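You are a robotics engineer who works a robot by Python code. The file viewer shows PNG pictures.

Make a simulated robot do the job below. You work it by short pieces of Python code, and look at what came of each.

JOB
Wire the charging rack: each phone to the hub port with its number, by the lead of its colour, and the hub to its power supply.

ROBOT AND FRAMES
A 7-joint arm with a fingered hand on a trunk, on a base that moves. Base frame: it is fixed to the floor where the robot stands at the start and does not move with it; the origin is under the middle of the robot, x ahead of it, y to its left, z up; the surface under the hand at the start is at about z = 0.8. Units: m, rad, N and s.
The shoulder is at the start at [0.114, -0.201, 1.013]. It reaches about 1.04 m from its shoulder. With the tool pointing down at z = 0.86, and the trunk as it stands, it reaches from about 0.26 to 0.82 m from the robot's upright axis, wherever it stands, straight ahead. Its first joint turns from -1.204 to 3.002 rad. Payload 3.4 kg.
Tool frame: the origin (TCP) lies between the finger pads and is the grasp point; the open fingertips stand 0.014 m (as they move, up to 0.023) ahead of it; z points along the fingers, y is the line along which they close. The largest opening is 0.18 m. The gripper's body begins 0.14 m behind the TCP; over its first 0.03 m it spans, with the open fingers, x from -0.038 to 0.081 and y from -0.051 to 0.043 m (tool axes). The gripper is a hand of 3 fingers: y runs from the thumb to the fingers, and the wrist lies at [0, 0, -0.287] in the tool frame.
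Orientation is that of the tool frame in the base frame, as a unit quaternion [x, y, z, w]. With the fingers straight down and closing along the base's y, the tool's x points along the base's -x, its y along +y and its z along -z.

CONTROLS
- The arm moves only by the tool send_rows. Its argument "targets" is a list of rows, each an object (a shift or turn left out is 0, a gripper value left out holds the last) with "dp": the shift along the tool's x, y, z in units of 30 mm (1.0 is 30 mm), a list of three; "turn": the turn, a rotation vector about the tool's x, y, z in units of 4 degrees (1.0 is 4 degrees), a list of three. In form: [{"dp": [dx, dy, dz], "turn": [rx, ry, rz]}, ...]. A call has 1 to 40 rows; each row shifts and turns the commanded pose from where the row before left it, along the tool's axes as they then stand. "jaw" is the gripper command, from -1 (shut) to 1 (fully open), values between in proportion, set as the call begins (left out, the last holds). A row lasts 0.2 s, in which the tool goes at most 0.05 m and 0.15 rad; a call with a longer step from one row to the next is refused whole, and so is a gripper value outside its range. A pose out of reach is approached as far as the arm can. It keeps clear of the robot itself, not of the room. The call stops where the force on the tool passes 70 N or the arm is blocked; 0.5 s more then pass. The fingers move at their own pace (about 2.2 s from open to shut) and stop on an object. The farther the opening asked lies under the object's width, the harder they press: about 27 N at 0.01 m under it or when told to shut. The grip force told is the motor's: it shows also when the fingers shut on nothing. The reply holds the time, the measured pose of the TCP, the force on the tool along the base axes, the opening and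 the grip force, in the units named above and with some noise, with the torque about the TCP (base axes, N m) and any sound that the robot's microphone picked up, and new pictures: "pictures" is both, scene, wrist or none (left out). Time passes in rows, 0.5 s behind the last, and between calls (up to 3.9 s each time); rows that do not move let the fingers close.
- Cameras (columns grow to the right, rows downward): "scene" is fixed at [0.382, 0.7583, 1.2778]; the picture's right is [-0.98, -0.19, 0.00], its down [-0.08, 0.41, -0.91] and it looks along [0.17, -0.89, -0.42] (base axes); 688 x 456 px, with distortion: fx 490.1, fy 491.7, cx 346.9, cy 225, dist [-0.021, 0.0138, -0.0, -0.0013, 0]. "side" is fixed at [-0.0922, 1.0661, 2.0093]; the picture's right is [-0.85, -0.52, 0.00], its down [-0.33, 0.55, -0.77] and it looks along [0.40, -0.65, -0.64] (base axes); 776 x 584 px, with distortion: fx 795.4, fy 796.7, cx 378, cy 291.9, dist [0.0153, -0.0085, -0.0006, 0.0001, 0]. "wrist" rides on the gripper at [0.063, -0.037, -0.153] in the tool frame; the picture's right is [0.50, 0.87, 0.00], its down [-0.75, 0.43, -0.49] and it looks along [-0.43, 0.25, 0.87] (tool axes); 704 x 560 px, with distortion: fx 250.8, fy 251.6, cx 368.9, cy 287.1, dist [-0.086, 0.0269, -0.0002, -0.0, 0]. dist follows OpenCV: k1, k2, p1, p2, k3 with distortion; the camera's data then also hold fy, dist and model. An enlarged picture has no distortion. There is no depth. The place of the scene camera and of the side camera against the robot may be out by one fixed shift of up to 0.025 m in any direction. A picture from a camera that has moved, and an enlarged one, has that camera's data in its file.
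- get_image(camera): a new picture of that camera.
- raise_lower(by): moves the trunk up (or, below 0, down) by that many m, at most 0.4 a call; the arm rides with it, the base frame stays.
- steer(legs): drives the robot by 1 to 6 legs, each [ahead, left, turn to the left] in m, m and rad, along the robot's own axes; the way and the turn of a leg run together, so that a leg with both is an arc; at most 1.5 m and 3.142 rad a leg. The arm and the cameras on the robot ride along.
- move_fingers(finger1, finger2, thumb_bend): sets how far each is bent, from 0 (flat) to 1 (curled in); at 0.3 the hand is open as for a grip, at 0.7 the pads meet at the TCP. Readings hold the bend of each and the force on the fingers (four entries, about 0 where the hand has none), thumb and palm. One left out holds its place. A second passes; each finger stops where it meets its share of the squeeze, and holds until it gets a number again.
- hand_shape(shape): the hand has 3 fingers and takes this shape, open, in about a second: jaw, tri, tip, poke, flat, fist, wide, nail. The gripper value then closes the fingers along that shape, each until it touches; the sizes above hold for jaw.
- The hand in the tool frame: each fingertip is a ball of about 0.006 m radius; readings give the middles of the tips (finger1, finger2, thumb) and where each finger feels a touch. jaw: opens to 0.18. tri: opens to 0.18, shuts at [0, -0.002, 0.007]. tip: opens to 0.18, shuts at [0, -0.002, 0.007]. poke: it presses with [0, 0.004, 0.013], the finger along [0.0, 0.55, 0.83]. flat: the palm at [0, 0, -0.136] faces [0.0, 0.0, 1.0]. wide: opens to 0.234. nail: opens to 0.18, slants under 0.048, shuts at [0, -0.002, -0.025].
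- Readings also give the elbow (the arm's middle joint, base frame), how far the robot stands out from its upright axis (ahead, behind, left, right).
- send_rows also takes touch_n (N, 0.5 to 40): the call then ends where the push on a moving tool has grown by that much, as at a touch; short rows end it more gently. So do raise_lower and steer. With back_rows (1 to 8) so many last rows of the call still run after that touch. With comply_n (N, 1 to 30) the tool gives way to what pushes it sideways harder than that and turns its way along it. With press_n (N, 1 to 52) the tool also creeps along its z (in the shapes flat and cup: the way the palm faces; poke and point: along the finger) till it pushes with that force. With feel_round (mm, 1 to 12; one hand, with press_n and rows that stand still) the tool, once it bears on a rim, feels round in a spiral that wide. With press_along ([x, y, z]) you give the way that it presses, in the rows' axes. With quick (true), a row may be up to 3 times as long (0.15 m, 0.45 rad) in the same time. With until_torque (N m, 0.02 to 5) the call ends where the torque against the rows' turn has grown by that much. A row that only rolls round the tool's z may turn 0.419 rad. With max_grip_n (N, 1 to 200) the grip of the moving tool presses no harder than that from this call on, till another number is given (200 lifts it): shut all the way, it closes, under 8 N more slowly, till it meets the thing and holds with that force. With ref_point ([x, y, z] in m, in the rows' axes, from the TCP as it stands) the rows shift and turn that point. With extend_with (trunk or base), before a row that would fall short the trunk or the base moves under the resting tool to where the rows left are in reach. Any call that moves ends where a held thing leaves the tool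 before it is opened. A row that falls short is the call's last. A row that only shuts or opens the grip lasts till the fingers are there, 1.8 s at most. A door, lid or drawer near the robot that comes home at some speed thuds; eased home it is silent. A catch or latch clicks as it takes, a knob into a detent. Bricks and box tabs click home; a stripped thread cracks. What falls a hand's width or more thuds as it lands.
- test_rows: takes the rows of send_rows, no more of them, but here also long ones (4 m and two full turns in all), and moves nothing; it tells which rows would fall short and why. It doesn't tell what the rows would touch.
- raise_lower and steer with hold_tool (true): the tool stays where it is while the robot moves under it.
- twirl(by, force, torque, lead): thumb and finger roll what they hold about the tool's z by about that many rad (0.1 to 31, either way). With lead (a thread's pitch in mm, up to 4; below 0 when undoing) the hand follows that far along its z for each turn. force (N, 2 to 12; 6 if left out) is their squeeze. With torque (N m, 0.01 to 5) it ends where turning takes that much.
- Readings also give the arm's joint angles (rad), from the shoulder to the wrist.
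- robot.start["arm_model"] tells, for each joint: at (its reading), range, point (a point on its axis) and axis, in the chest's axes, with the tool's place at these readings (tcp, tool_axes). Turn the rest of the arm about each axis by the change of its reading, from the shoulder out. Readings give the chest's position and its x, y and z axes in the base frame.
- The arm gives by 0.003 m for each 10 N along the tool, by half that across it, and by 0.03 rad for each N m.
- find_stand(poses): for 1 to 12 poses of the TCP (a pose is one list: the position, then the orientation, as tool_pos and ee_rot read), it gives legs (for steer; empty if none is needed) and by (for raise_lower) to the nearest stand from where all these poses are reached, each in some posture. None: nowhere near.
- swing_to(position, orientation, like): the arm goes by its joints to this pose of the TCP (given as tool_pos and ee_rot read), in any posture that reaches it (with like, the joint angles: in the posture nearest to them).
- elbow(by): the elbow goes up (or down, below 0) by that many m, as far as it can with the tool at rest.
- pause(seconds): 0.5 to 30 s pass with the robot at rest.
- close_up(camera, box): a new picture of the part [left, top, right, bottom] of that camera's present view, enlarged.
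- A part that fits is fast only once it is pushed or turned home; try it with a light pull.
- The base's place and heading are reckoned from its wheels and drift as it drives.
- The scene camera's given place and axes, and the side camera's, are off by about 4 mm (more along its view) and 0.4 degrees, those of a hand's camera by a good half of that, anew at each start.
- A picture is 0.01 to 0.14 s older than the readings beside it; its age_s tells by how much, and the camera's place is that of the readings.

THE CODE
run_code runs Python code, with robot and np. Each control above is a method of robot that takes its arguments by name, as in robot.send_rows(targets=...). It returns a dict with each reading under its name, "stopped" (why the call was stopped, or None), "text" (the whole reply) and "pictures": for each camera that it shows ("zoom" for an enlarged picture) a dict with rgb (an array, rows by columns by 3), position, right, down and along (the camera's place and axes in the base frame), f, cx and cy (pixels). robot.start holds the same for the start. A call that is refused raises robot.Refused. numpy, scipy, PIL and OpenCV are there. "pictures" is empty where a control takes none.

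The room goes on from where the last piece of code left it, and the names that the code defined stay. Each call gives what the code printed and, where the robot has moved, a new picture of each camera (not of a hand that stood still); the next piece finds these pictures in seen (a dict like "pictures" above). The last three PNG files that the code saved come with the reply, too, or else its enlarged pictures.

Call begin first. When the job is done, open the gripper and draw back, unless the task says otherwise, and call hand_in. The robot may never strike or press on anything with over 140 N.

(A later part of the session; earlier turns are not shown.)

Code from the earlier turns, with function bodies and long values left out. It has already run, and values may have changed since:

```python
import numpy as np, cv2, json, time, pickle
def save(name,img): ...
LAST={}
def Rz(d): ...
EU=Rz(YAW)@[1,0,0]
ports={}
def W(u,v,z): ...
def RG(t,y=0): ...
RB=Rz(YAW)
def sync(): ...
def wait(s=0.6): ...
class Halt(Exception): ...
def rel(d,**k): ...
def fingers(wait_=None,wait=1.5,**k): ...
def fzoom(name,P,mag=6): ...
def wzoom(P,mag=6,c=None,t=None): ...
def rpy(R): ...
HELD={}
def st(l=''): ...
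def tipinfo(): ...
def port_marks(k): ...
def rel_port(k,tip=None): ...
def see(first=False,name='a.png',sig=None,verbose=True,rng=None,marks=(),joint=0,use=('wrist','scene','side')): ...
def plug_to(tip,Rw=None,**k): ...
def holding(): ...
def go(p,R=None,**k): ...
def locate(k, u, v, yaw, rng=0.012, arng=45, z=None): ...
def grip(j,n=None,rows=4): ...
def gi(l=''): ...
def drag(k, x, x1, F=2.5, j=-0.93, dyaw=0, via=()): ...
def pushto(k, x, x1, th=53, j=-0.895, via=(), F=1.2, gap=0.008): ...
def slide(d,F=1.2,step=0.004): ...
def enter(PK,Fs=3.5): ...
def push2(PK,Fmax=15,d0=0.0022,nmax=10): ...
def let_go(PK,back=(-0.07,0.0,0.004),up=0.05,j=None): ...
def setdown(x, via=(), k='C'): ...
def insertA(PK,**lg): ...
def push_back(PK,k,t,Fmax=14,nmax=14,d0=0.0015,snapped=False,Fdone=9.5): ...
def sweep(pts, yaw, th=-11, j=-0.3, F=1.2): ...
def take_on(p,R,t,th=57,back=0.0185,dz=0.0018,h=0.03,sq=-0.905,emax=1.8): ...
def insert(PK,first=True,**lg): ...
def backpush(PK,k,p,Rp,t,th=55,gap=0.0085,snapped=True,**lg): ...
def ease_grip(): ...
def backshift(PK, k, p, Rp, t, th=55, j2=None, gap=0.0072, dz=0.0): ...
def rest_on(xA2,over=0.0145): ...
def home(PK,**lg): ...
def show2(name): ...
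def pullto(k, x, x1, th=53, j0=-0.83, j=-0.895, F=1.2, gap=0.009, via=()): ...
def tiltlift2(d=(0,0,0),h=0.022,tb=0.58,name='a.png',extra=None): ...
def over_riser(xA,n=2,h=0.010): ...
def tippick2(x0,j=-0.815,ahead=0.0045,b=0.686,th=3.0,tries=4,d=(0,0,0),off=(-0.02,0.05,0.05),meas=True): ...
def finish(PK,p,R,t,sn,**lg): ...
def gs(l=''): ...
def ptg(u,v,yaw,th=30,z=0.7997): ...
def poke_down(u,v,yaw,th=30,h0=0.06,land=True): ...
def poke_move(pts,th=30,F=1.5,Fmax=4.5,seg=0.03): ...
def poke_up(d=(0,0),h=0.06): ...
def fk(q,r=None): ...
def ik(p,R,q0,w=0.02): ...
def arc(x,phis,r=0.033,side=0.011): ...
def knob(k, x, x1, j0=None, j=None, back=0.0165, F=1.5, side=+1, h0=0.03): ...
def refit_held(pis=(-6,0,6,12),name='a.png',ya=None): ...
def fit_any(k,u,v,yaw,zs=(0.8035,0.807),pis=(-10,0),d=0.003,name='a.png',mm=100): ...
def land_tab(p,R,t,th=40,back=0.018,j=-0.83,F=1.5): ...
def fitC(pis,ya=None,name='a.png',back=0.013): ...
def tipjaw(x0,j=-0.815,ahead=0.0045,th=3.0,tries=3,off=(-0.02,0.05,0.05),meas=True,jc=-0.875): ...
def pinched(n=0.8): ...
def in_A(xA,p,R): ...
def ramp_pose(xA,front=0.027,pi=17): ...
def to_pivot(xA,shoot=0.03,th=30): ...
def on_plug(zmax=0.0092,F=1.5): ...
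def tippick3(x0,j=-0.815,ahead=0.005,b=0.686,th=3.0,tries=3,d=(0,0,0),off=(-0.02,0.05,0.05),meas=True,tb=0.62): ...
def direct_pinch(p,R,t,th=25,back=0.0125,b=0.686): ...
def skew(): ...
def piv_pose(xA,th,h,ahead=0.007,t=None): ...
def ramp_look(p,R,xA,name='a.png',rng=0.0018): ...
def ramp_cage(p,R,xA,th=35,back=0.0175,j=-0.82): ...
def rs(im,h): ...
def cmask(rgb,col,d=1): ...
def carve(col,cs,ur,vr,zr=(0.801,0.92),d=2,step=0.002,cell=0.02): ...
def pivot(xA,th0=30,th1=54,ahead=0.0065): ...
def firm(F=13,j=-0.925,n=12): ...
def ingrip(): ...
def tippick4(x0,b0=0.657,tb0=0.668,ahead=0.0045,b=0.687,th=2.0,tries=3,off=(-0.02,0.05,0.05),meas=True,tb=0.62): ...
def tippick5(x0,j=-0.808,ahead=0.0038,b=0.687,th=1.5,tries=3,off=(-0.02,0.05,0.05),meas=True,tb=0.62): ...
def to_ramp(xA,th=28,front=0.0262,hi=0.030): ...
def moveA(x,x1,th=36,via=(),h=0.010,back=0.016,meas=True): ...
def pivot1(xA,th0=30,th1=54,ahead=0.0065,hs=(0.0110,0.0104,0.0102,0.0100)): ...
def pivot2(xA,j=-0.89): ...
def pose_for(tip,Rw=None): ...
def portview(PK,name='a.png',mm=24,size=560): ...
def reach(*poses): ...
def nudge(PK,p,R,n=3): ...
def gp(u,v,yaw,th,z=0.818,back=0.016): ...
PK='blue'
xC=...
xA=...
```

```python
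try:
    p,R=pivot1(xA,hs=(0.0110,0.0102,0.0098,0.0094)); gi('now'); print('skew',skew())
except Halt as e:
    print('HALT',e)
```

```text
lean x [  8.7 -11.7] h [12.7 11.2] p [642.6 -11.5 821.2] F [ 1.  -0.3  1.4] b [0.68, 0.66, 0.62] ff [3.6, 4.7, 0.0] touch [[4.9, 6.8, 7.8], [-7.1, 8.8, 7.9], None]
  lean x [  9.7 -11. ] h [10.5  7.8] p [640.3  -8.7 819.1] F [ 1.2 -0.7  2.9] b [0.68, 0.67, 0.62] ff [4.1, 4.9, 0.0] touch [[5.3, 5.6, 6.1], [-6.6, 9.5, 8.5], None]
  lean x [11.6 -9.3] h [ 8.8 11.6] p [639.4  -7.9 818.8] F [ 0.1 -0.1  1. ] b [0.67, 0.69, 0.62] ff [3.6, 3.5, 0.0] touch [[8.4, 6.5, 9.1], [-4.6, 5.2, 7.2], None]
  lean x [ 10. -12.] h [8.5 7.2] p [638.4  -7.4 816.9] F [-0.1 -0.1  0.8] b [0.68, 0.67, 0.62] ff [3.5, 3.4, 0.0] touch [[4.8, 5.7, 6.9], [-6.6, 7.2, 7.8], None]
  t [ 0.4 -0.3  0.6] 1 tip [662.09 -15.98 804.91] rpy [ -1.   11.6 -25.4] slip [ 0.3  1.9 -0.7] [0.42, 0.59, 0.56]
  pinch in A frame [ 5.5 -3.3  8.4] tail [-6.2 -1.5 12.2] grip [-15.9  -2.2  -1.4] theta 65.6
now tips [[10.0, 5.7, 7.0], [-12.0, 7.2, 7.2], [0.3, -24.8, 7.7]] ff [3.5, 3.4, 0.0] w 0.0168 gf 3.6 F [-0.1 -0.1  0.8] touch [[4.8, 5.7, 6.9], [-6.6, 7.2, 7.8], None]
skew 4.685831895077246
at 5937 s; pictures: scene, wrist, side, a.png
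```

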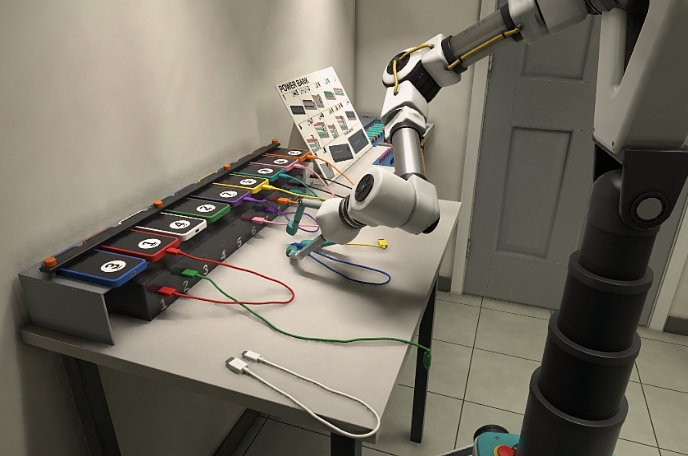

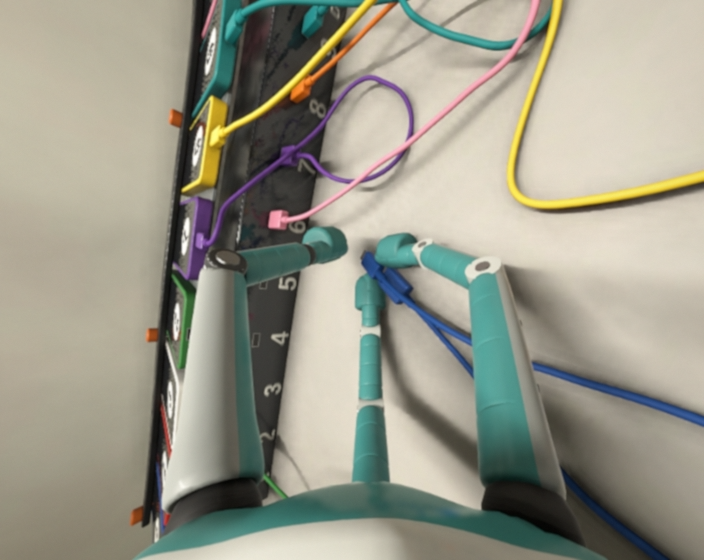

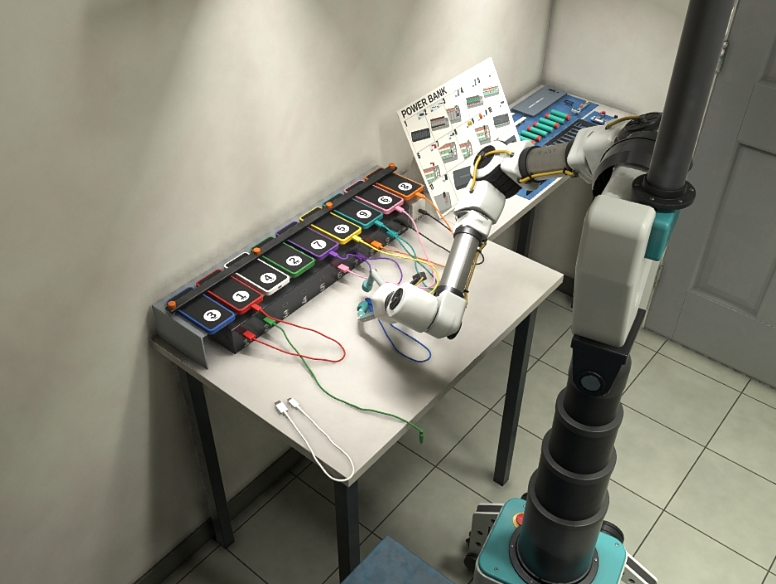

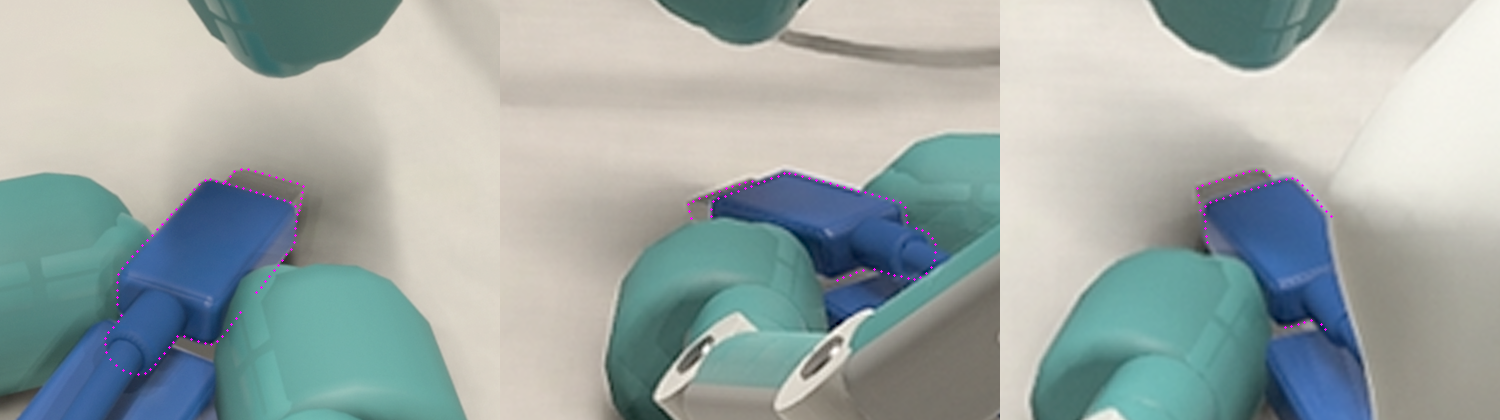

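```python
try:
    rel([0,0,0.002],lrn=False); st('up '+tipinfo())
    fingers(thumb_bend=0.662,wait=0.5); gs('thumb'); pinched()
    p,R=pivot2(xA); gi('now')
except Halt as e:
    print('HALT',e)
```

```text
up x [ 10.7 -12. ] h [11.2  9.7] p [638.8  -7.5 819.4] F [-0.  -0.3  0.2] b [0.68, 0.67, 0.62] ff [3.3, 3.3, 0.0] touch [[4.4, 6.0, 7.6], [-6.7, 7.3, 8.0], None]
thumb x [ 11.8 -10.7] y [  6.6   3.9 -16.7] ff [3.5, 3.6, 0.1] w 0.0101 touch [[6.7, 5.6, 7.1], [-5.0, 5.2, 8.5], None]
  jaw x [ 10.2 -11.2] y [  6.4   5.5 -12.4] ff [2.4, 2.4, 0.0] w 0.0094 touch [[6.6, 6.0, 6.5], [-6.1, 5.8, 8.4], None]
no sockets seen
  t [ 0.4 -0.3  0.6] 0 tip [662.15 -17.92 809.89] rpy [ -1.2   3.5 -26.6] slip [ 0.4 -1.8  1.6] [0.4, 0.58, 0.51]
  pinch in A frame [ 6.3 -3.6 10.9] tail [-5.9 -2.5 12.3] grip [-15.8  -1.2  -0.7] theta 57.4
now tips [[10.2, 6.4, 6.8], [-11.2, 5.5, 8.6], [0.0, -12.4, 8.7]] ff [2.4, 2.4, 0.0] w 0.0094 gf 0.0 F [ 0.1 -0.2  0.1] touch [[6.6, 6.0, 6.5], [-6.1, 5.8, 8.4], None]
at 5943 s; pictures: scene, wrist, side, a.png
```

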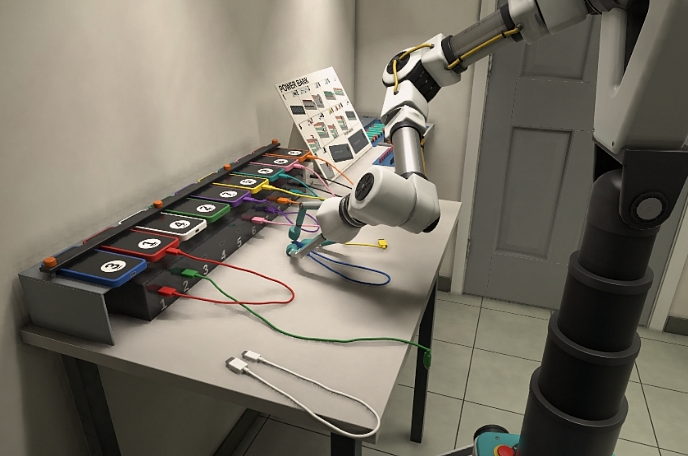

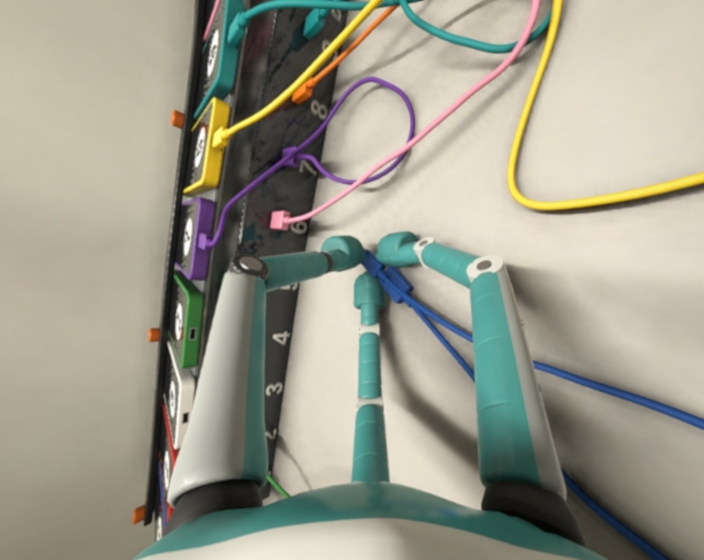

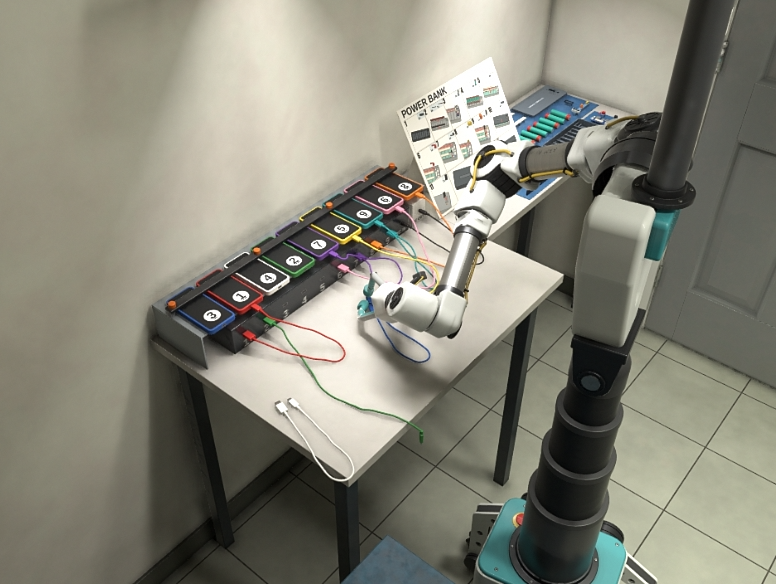

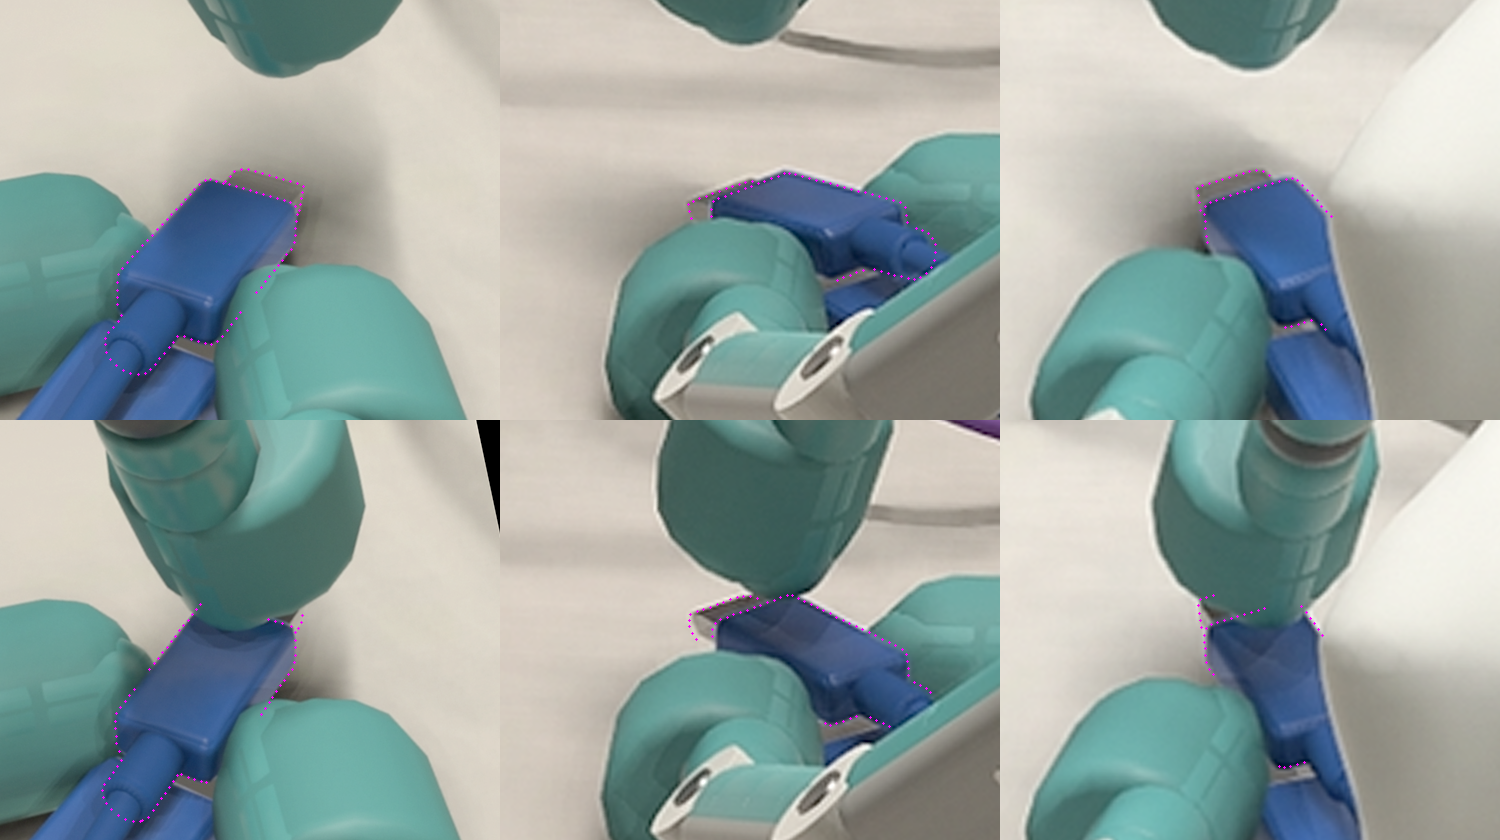

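```python
try:
    rel([0,0,0.001],lrn=False,w=0)
    firm(); rel([0,0,0.012],step=0.003,lrn=False); p,R,tip=see(True,rng=0.0024,sig=(2,2,2,6,6,6)); ingrip(); gs('up')
except Halt as e:
    print('HALT',e)
```

```text
-0.925 x [ 9.5 -9.8] y [ 3.4  4.8 -6.8] ff [5.7, 5.5, 2.2] w 0.009 touch [[5.9, 4.1, 7.2], [-6.2, 3.9, 7.5], [-0.5, -1.7, 8.0]]
  firm after 18 s x [ 10.1 -10.1] y [ 4.6  3.8 -4.9] ff [5.2, 4.9, 1.4] w 0.0081 touch [[5.9, 4.3, 6.5], [-6.3, 4.9, 7.1], [0.4, 0.0, 7.0]]
no sockets seen
  t [ 0.4 -0.3  0.6] 0 tip [661.49 -18.68 819.69] rpy [  6.5   9.1 -27.9] slip [ 0.5 -1.6 -1.9] [0.46, 0.53, 0.56]
  grip [-16.1  -0.3  -0.1] 63.1
up x [ 10.6 -10.1] y [ 3.7  3.8 -4.9] ff [6.0, 5.9, 1.9] w 0.0087 touch [[5.6, 3.4, 6.6], [-6.4, 2.9, 6.2], [0.5, -0.3, 6.9]]
at 5965 s; pictures: scene, wrist, side, a.png
```

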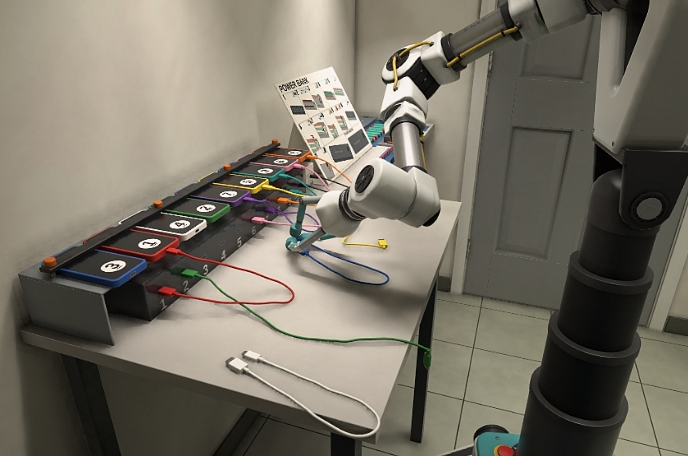

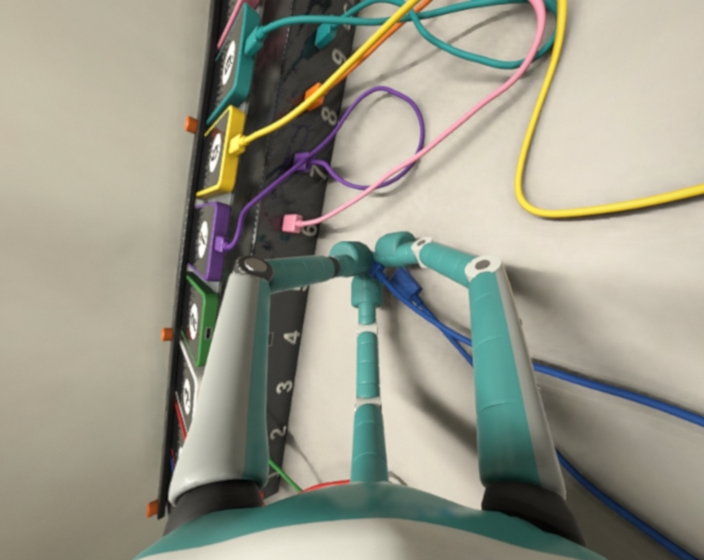

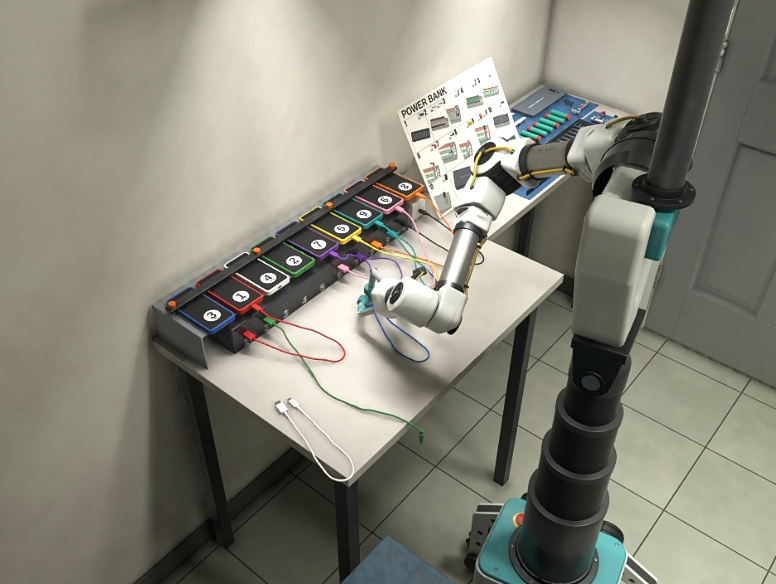

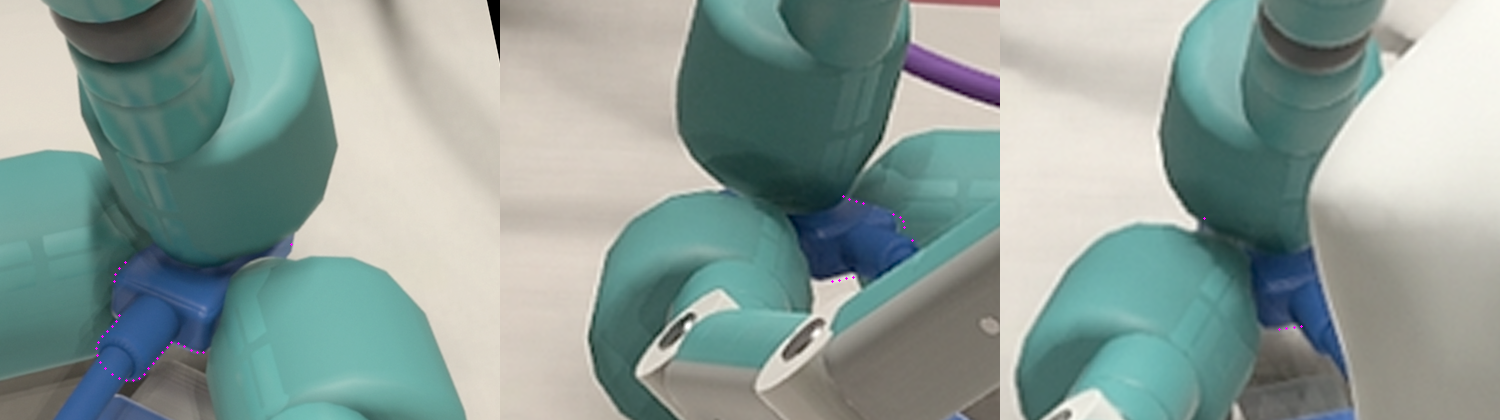

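```python
try:
    grip(-0.96,200,3); gs('-0.96'); wait(1.0); gs('  '); wait(2.0); gs('  ')
    out=fitC((50,60,70),back=0.015); ingrip()
except Halt as e:
    print('HALT',e)
```

```text
-0.96 x [10.6 -8.9] y [ 3.7  3.6 -1. ] ff [12.3, 12.1, 7.2] w 0.0084 touch [[5.8, 4.2, 6.2], [-6.4, 2.2, 7.0], [0.2, 1.0, 6.2]]
   x [10.6 -8.4] y [ 3.7  4.  -1. ] ff [12.2, 12.6, 5.6] w 0.0083 touch [[6.0, 3.6, 7.7], [-6.1, 4.7, 6.6], [-0.2, 1.5, 6.2]]
   x [10.4 -9.1] y [ 5.1  3.7 -1.9] ff [13.2, 13.5, 5.3] w 0.007 touch [[6.4, 6.3, 6.9], [-6.5, 3.7, 6.5], [0.0, 2.0, 6.7]]
   50 1.68 [  7.7   2.6 -30.3] [(54, 0.4), (17, 0.56), (4, 0.6)] [-15.7  -0.6   2.2] theta 56.6
   60 1.68 [  6.7   7.9 -29.5] [(53, 0.43), (16, 0.55), (5, 0.57)] [-16.1  -0.4   2.7] theta 61.8
   70 1.61 [  5.6   9.6 -28.7] [(53, 0.42), (17, 0.53), (6, 0.53)] [-16.1  -0.6   2.8] theta 63.5
  grip [-15.7  -0.6   2.2] 56.6
at 5969 s; pictures: scene, wrist, side, a.png
```

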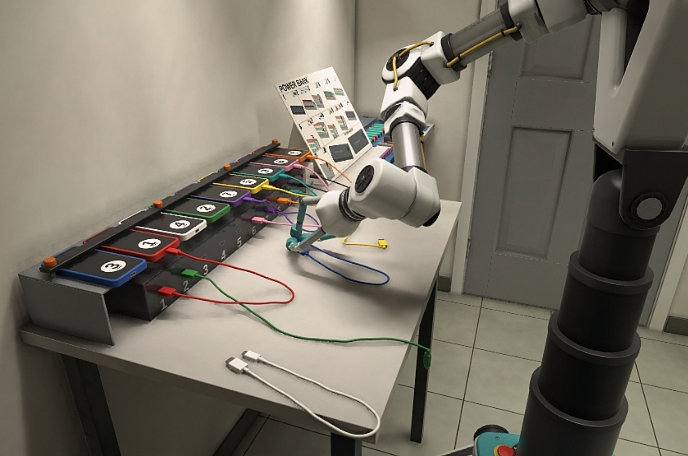

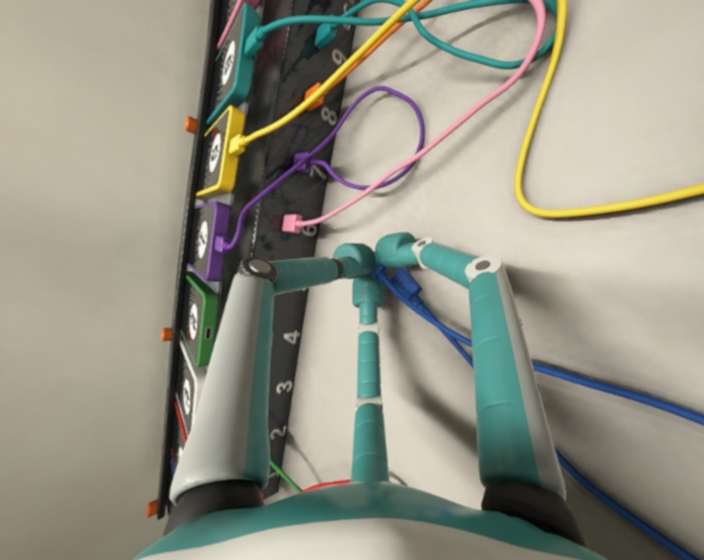

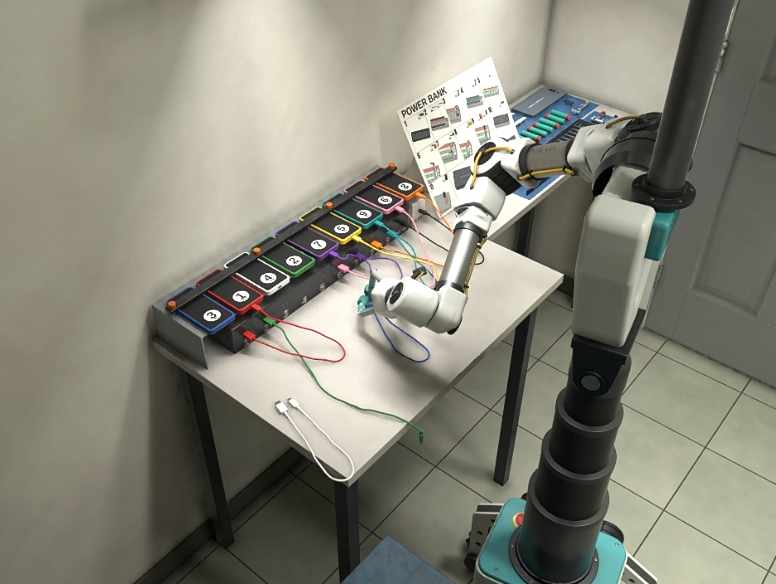

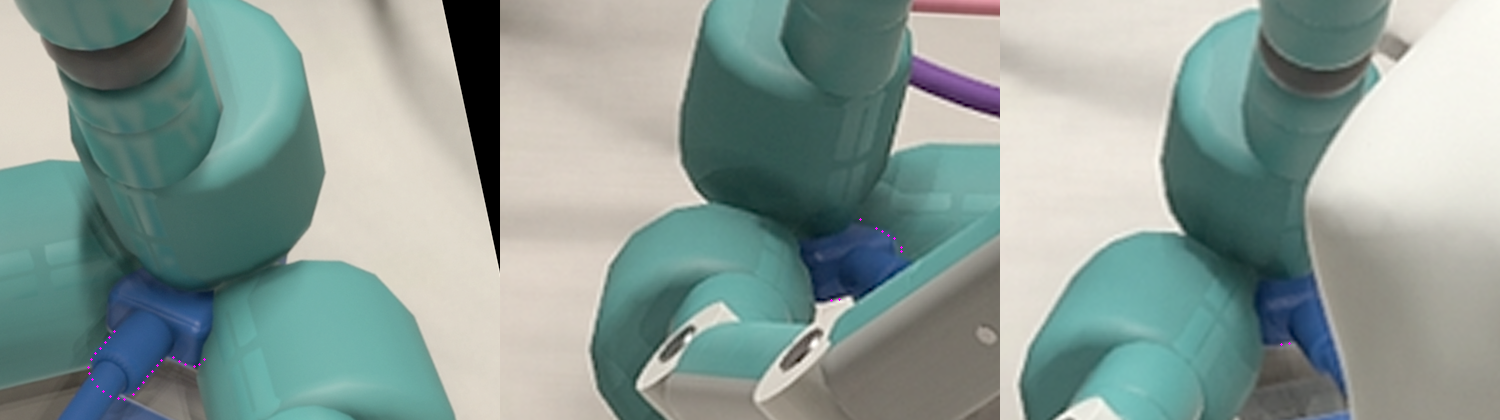

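```python
try:
    grip(-0.925,200,3); gs('-0.925')
    for i in range(6):
        wait(1.5); gs('  ')
        if min(LAST['finger forces'][:2])>12 and LAST['finger forces'][4]<0.5: break
    out=fitC((50,60,70),back=0.015); ingrip()
except Halt as e:
    print('HALT',e)
```

```text
-0.925 x [ 11.6 -11.3] y [ 5.4  4.6 -3.5] ff [1.0, 1.1, 0.8] w 0.0068 touch [[6.0, 6.3, 7.9], [-6.4, 5.2, 8.7], [-0.1, 2.0, 7.6]]
   x [ 10.8 -10.7] y [ 5.6  4.9 -2. ] ff [2.8, 2.9, 1.4] w 0.0076 touch [[6.1, 4.8, 6.9], [-5.7, 3.9, 7.4], [0.3, 1.7, 7.3]]
   x [ 10.8 -10.7] y [ 5.6  4.9 -2. ] ff [4.5, 4.7, 1.7] w 0.0083 touch [[6.1, 4.5, 7.0], [-6.4, 3.8, 6.6], [-0.9, 2.1, 7.2]]
   x [  9.8 -10.7] y [ 4.2  4.9 -2.7] ff [6.1, 6.0, 2.4] w 0.0069 touch [[5.2, 4.7, 7.4], [-5.8, 3.6, 6.6], [-0.1, 2.0, 6.9]]
   x [  9.8 -10.7] y [ 4.2  4.9 -2.7] ff [6.8, 6.6, 2.5] w 0.0074 touch [[6.3, 4.3, 6.8], [-6.1, 4.1, 6.9], [-0.3, 2.1, 7.2]]
   x [  9.8 -10.7] y [ 4.2  4.9 -2.7] ff [7.8, 7.8, 2.4] w 0.0059 touch [[6.5, 4.8, 7.0], [-6.0, 3.6, 7.0], [0.6, 1.6, 7.1]]
   x [ 9.8 -9. ] y [ 4.2  4.  -1.5] ff [8.7, 8.9, 2.3] w 0.0075 touch [[6.2, 5.4, 7.6], [-6.0, 3.8, 6.9], [0.0, 2.2, 7.5]]
   50 1.6 [  7.1  -0.5 -31.7] [(57, 0.38), (14, 0.53), (5, 0.58)] [-14.8  -0.1   2.5] theta 53.4
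   60 1.63 [  5.6   5.4 -29.9] [(54, 0.42), (9, 0.54), (4, 0.54)] [-15.3  -0.3   3.3] theta 59.3
   70 1.55 [  4.2   8.4 -28.4] [(54, 0.41), (10, 0.55), (4, 0.47)] [-15.3  -0.5   3.6] theta 62.3
  grip [-15.3  -0.3   3.3] 59.3
at 5979 s; pictures: scene, wrist, side, a.png
```

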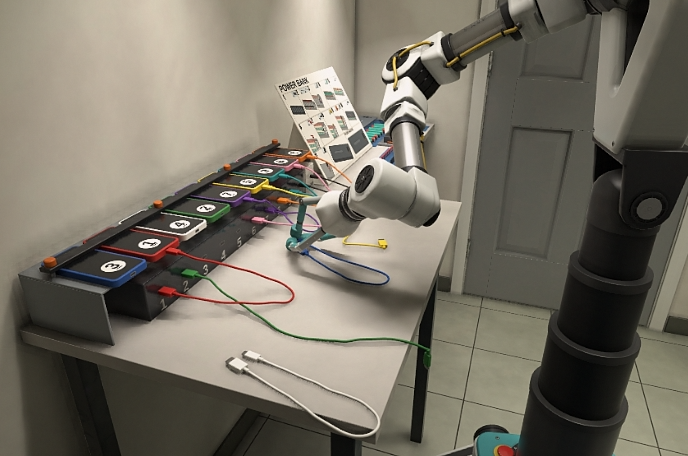

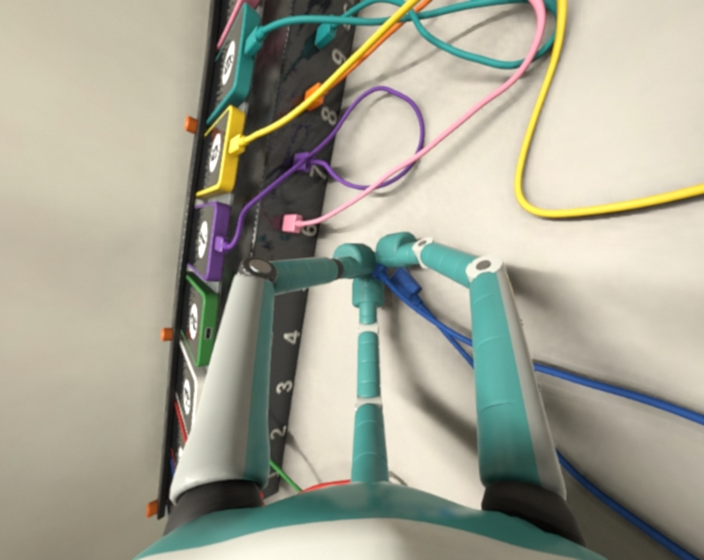

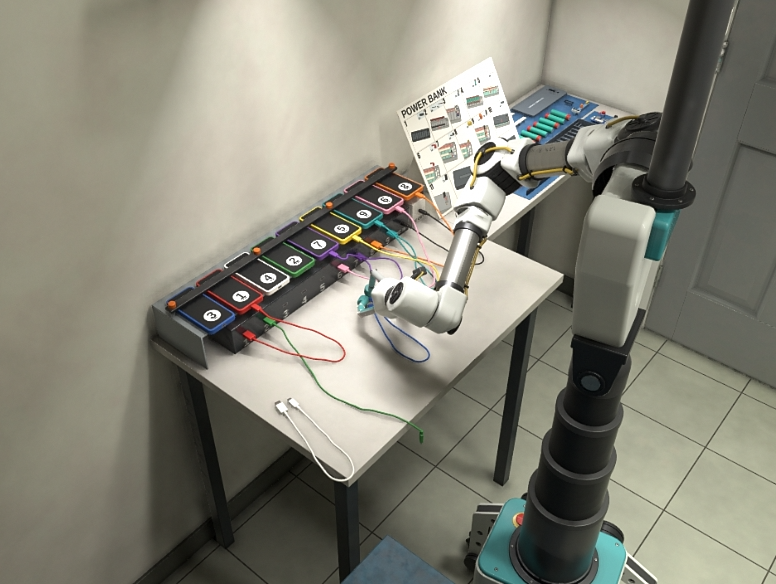

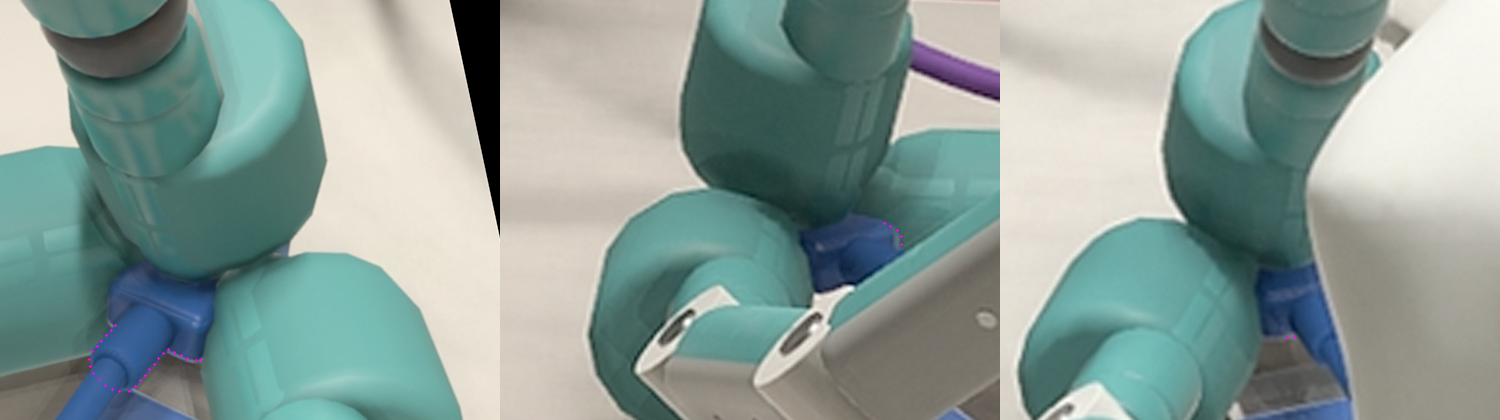

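```python
try:
    for i in range(5):
        wait(2.0); gs('  ')
        if not holding(): raise Halt('lost')
    plug_to(W(0.665,0.02,0.83),RB@Rz(5),step=0.005); gs('turned')
    out=fitC((50,60,70),back=0.015); ingrip()
except Halt as e:
    print('HALT',e)
```

```text
x [ 9.9 -9.8] y [ 4.7  2.7 -4.2] ff [4.5, 4.5, 1.1] w 0.0076 touch [[6.2, 4.0, 7.0], [-6.0, 2.7, 7.2], [-0.8, 1.3, 8.4]]
   x [11.5 -9.8] y [ 3.7  2.7 -5.3] ff [3.3, 3.2, 0.2] w 0.0089 touch [[6.2, 3.3, 6.7], [-5.3, 3.5, 7.0], None]
   x [ 11.  -10.8] y [  6.2   6.5 -10.1] ff [2.7, 2.5, 0.0] w 0.0063 touch [[6.5, 5.9, 8.1], [-6.3, 6.6, 8.6], None]
   x [10.4 -9.1] y [  5.4   5.  -10.1] ff [6.4, 6.4, 0.1] w 0.0069 touch [[5.9, 3.8, 7.9], [-6.5, 4.4, 8.1], None]
   x [10.1 -9.1] y [  4.8   5.  -10.1] ff [8.9, 8.9, 0.1] w 0.0069 touch [[6.3, 5.0, 7.0], [-5.7, 4.5, 7.1], None]
turned x [ 10.1 -10.3] y [  4.8   4.9 -10.1] ff [12.0, 12.2, 0.0] w 0.0069 touch [[5.8, 5.2, 6.1], [-6.1, 5.9, 7.6], None]
   50 1.86 [-4.8 -0.6  6.2] [(96, 0.52), (155, 0.59), (116, 0.59)] [-15.5  -1.2   3.2] theta 58.4
   60 1.86 [-4.9 -0.6  6.2] [(96, 0.52), (157, 0.59), (119, 0.59)] [-15.5  -1.2   3.2] theta 58.4
   70 1.83 [-4.9 -0.5  6.2] [(94, 0.5), (157, 0.59), (121, 0.59)] [-15.5  -1.2   3.2] theta 58.4
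  grip [-15.5  -1.2   3.2] 58.4
at 5992 s; pictures: scene, wrist, side, a.png
```

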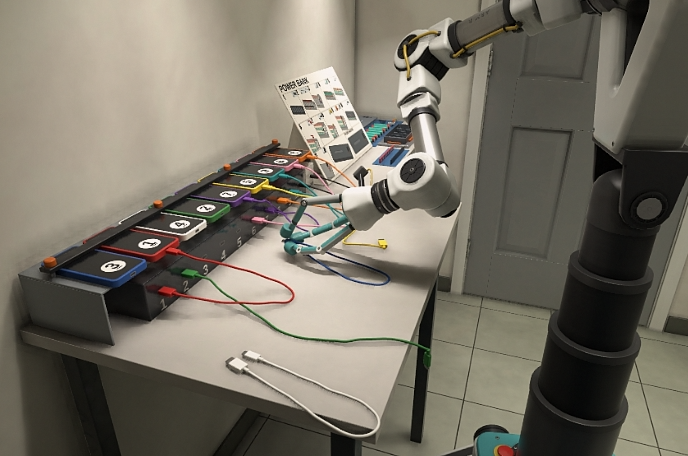

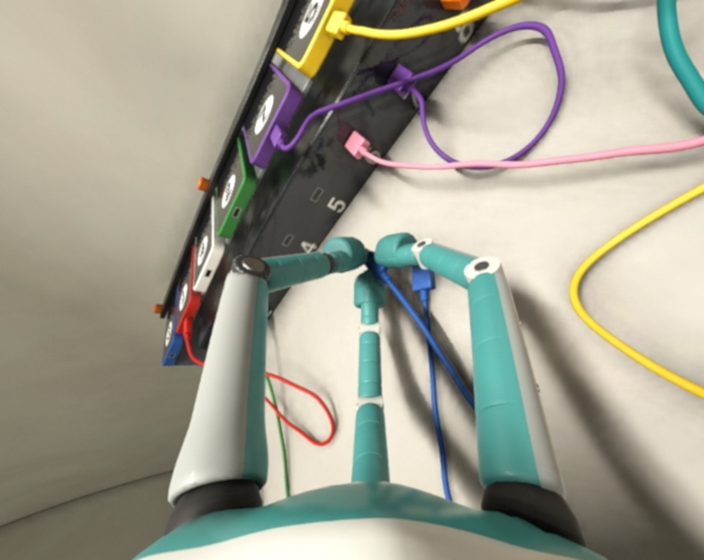

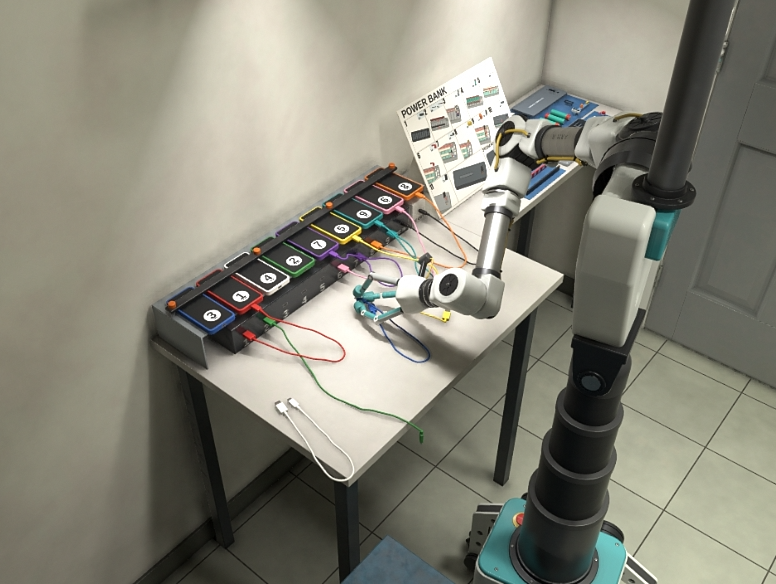

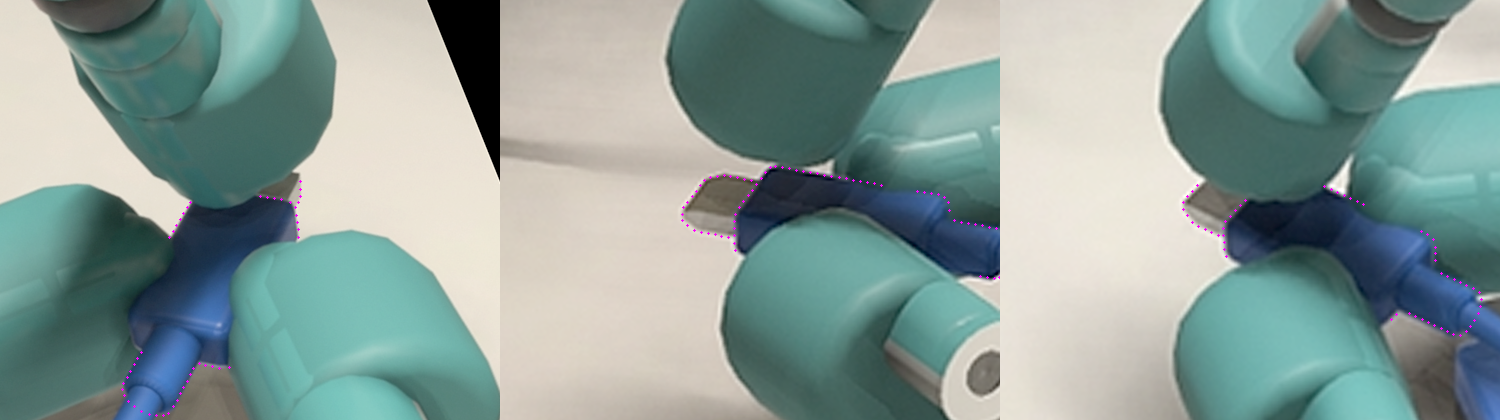

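```python
P=[pose_for(W(*x)) for x in ((0.66,0.04,0.95),(0.66,0.12,1.03),(0.67,0.24,1.02),(0.69,0.31,0.96),(0.7236,0.317,0.897),(0.77,0.317,0.897))]
print(reach(*P))
try:
    for q in P[:4]: go(*q,step=0.006,w=0); pinched()
    wait(0.5); gs('a'); st('a'); print(LAST['joint angles'])
except Halt as e: print('HALT',e)
save('a.png',fzoom('side',W(0.6,0.15,0.83),3)['rgb'])
```

```text
every row is in reach
a x [ 9.  -8.8] y [  5.6   5.4 -10.1] ff [22.0, 22.1, 0.1] w 0.0068 touch [[5.8, 5.7, 6.9], [-6.4, 4.5, 7.0], None]
a p [665.3 309.2 969. ] F [ 0.2 -0.2 -0.3] b [0.68, 0.68, 0.69] ff [22.0, 22.1, 0.1] touch [[5.8, 5.7, 6.9], [-6.4, 4.5, 7.0], None]
[1.222, -0.049, -1.864, 1.569, 0.267, -1.747, -1.168]
at 6010 s; pictures: scene, wrist, side, a.png
```

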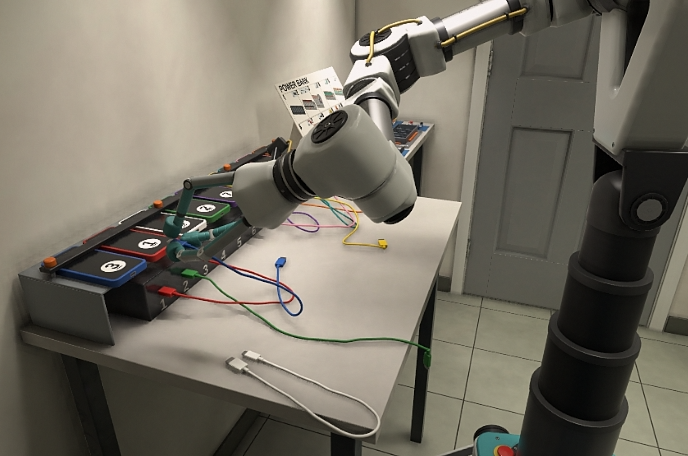

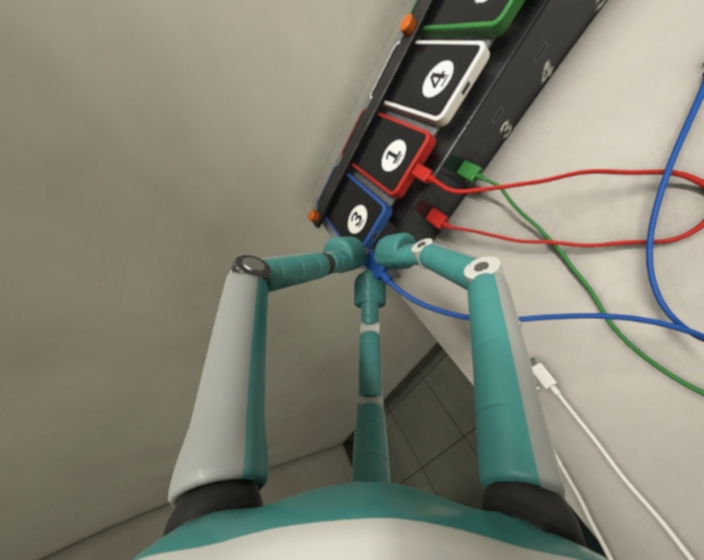

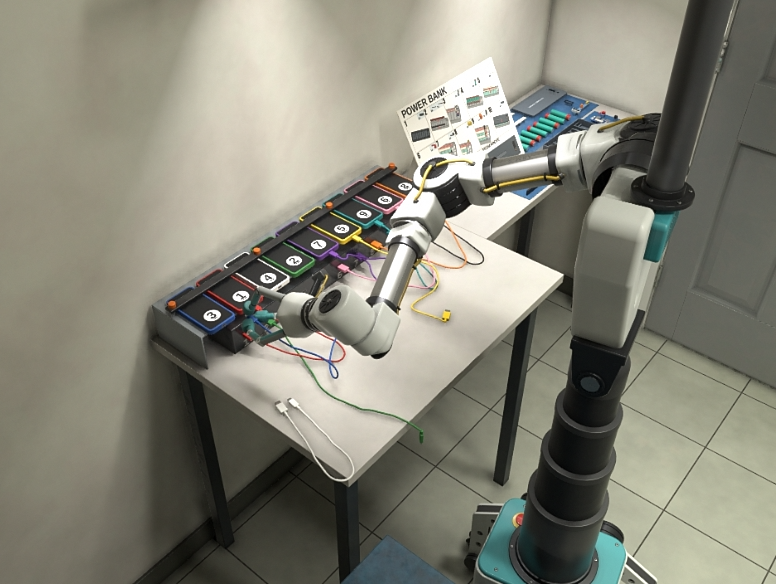

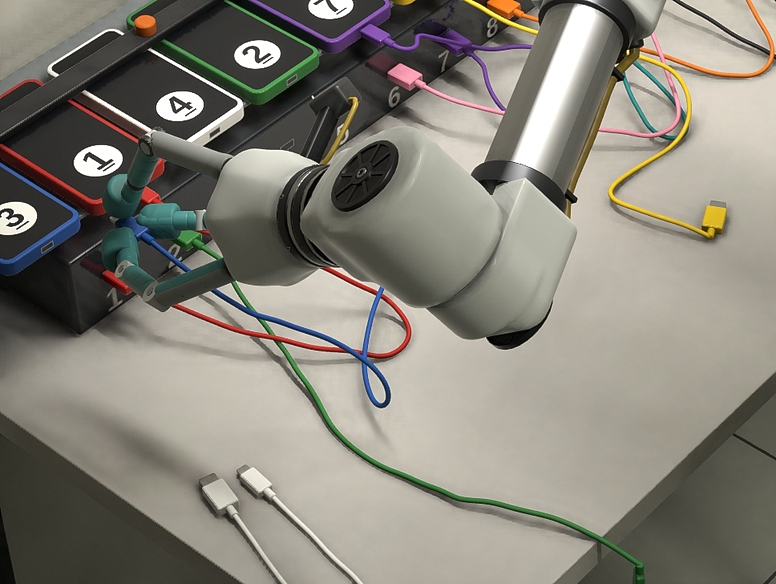

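```python
try:
    plug_to(ports[PK]-0.035*EU,step=0.006); gs('b'); pinched()
    p,R,tip=see(True,marks=[port_marks(PK)],sig=(2,2,2,4,6,5),rng=0.003); ingrip()
    p,R,t=enter(PK,Fs=3.0); ingrip(); gs('in'); print(np.round(rel_port(PK,p),2),rpy(R))
except Halt as e: print('HALT',e)
```

```text
b x [ 9.  -8.8] y [  5.6   5.4 -10.1] ff [22.0, 22.0, 0.0] w 0.0068 touch [[6.6, 5.3, 7.1], [-5.8, 5.0, 7.4], None]
  t [1.1 1.2 0.2] 1 tip [725.46 315.94 894.29] rpy [-1.3 -2.1 -0.5] slip [-0.2 -2.6  1.7] [0.45, 0.48, 0.47]
  grip [-15.2   1.3   2. ] 56.2
  t [1.4 1.4 0.1] 1 tip [747.78 317.   894.04] rpy [-0.8 -0.9  0.2] slip [0.4 0.5 0.1] [0.45, 0.51, 0.47]
  approach [-3.58 -0.38 -1.68] tries 3
  t [2.4 1.8 0.2] 1 tip [755.35 317.9  896.77] rpy [-1.2  0.4 -0.2] slip [-1.2  0.7  1.1] [0.46, 0.49, 0.46]
  before [-3.77  0.7  -0.53]
  approach [-4.8   0.18  0.65] tries 4
  creep [(-2.9, 0.6, 1.5, -0.0), (-3.0, 1.1, -0.4, 0.1), (-0.3, 0.4, -0.2, -0.0), (0.3, -0.1, 0.6, -0.4), (0.5, 0.1, 0.7, -1.5), (1.8, -1.7, -0.3, -3.6)]
  crept p [735.  313.6 906.2] F [-3.6  0.5  0.3] b [0.68, 0.68, 0.69] ff [22.6, 23.1, 0.1] touch [[5.9, 6.6, 6.3], [-5.8, 4.8, 6.9], None]
  in blue front [-6.04 -1.01 -0.66] rpy [ 0.2 -2.6  0. ] [0.44, 0.48, 0.47] t [0.6 0.5 0.1]
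  grip [-14.9  -1.7   1.9] 53.2
in x [ 8.9 -8.8] y [  5.7   5.4 -10.1] ff [22.6, 23.1, 0.1] w 0.0068 touch [[5.9, 6.6, 6.3], [-5.8, 4.8, 6.9], None]
[-6.04 -1.01 -0.66] [ 0.2 -2.6  0. ]
at 6031 s; pictures: scene, wrist, side, a.png
```

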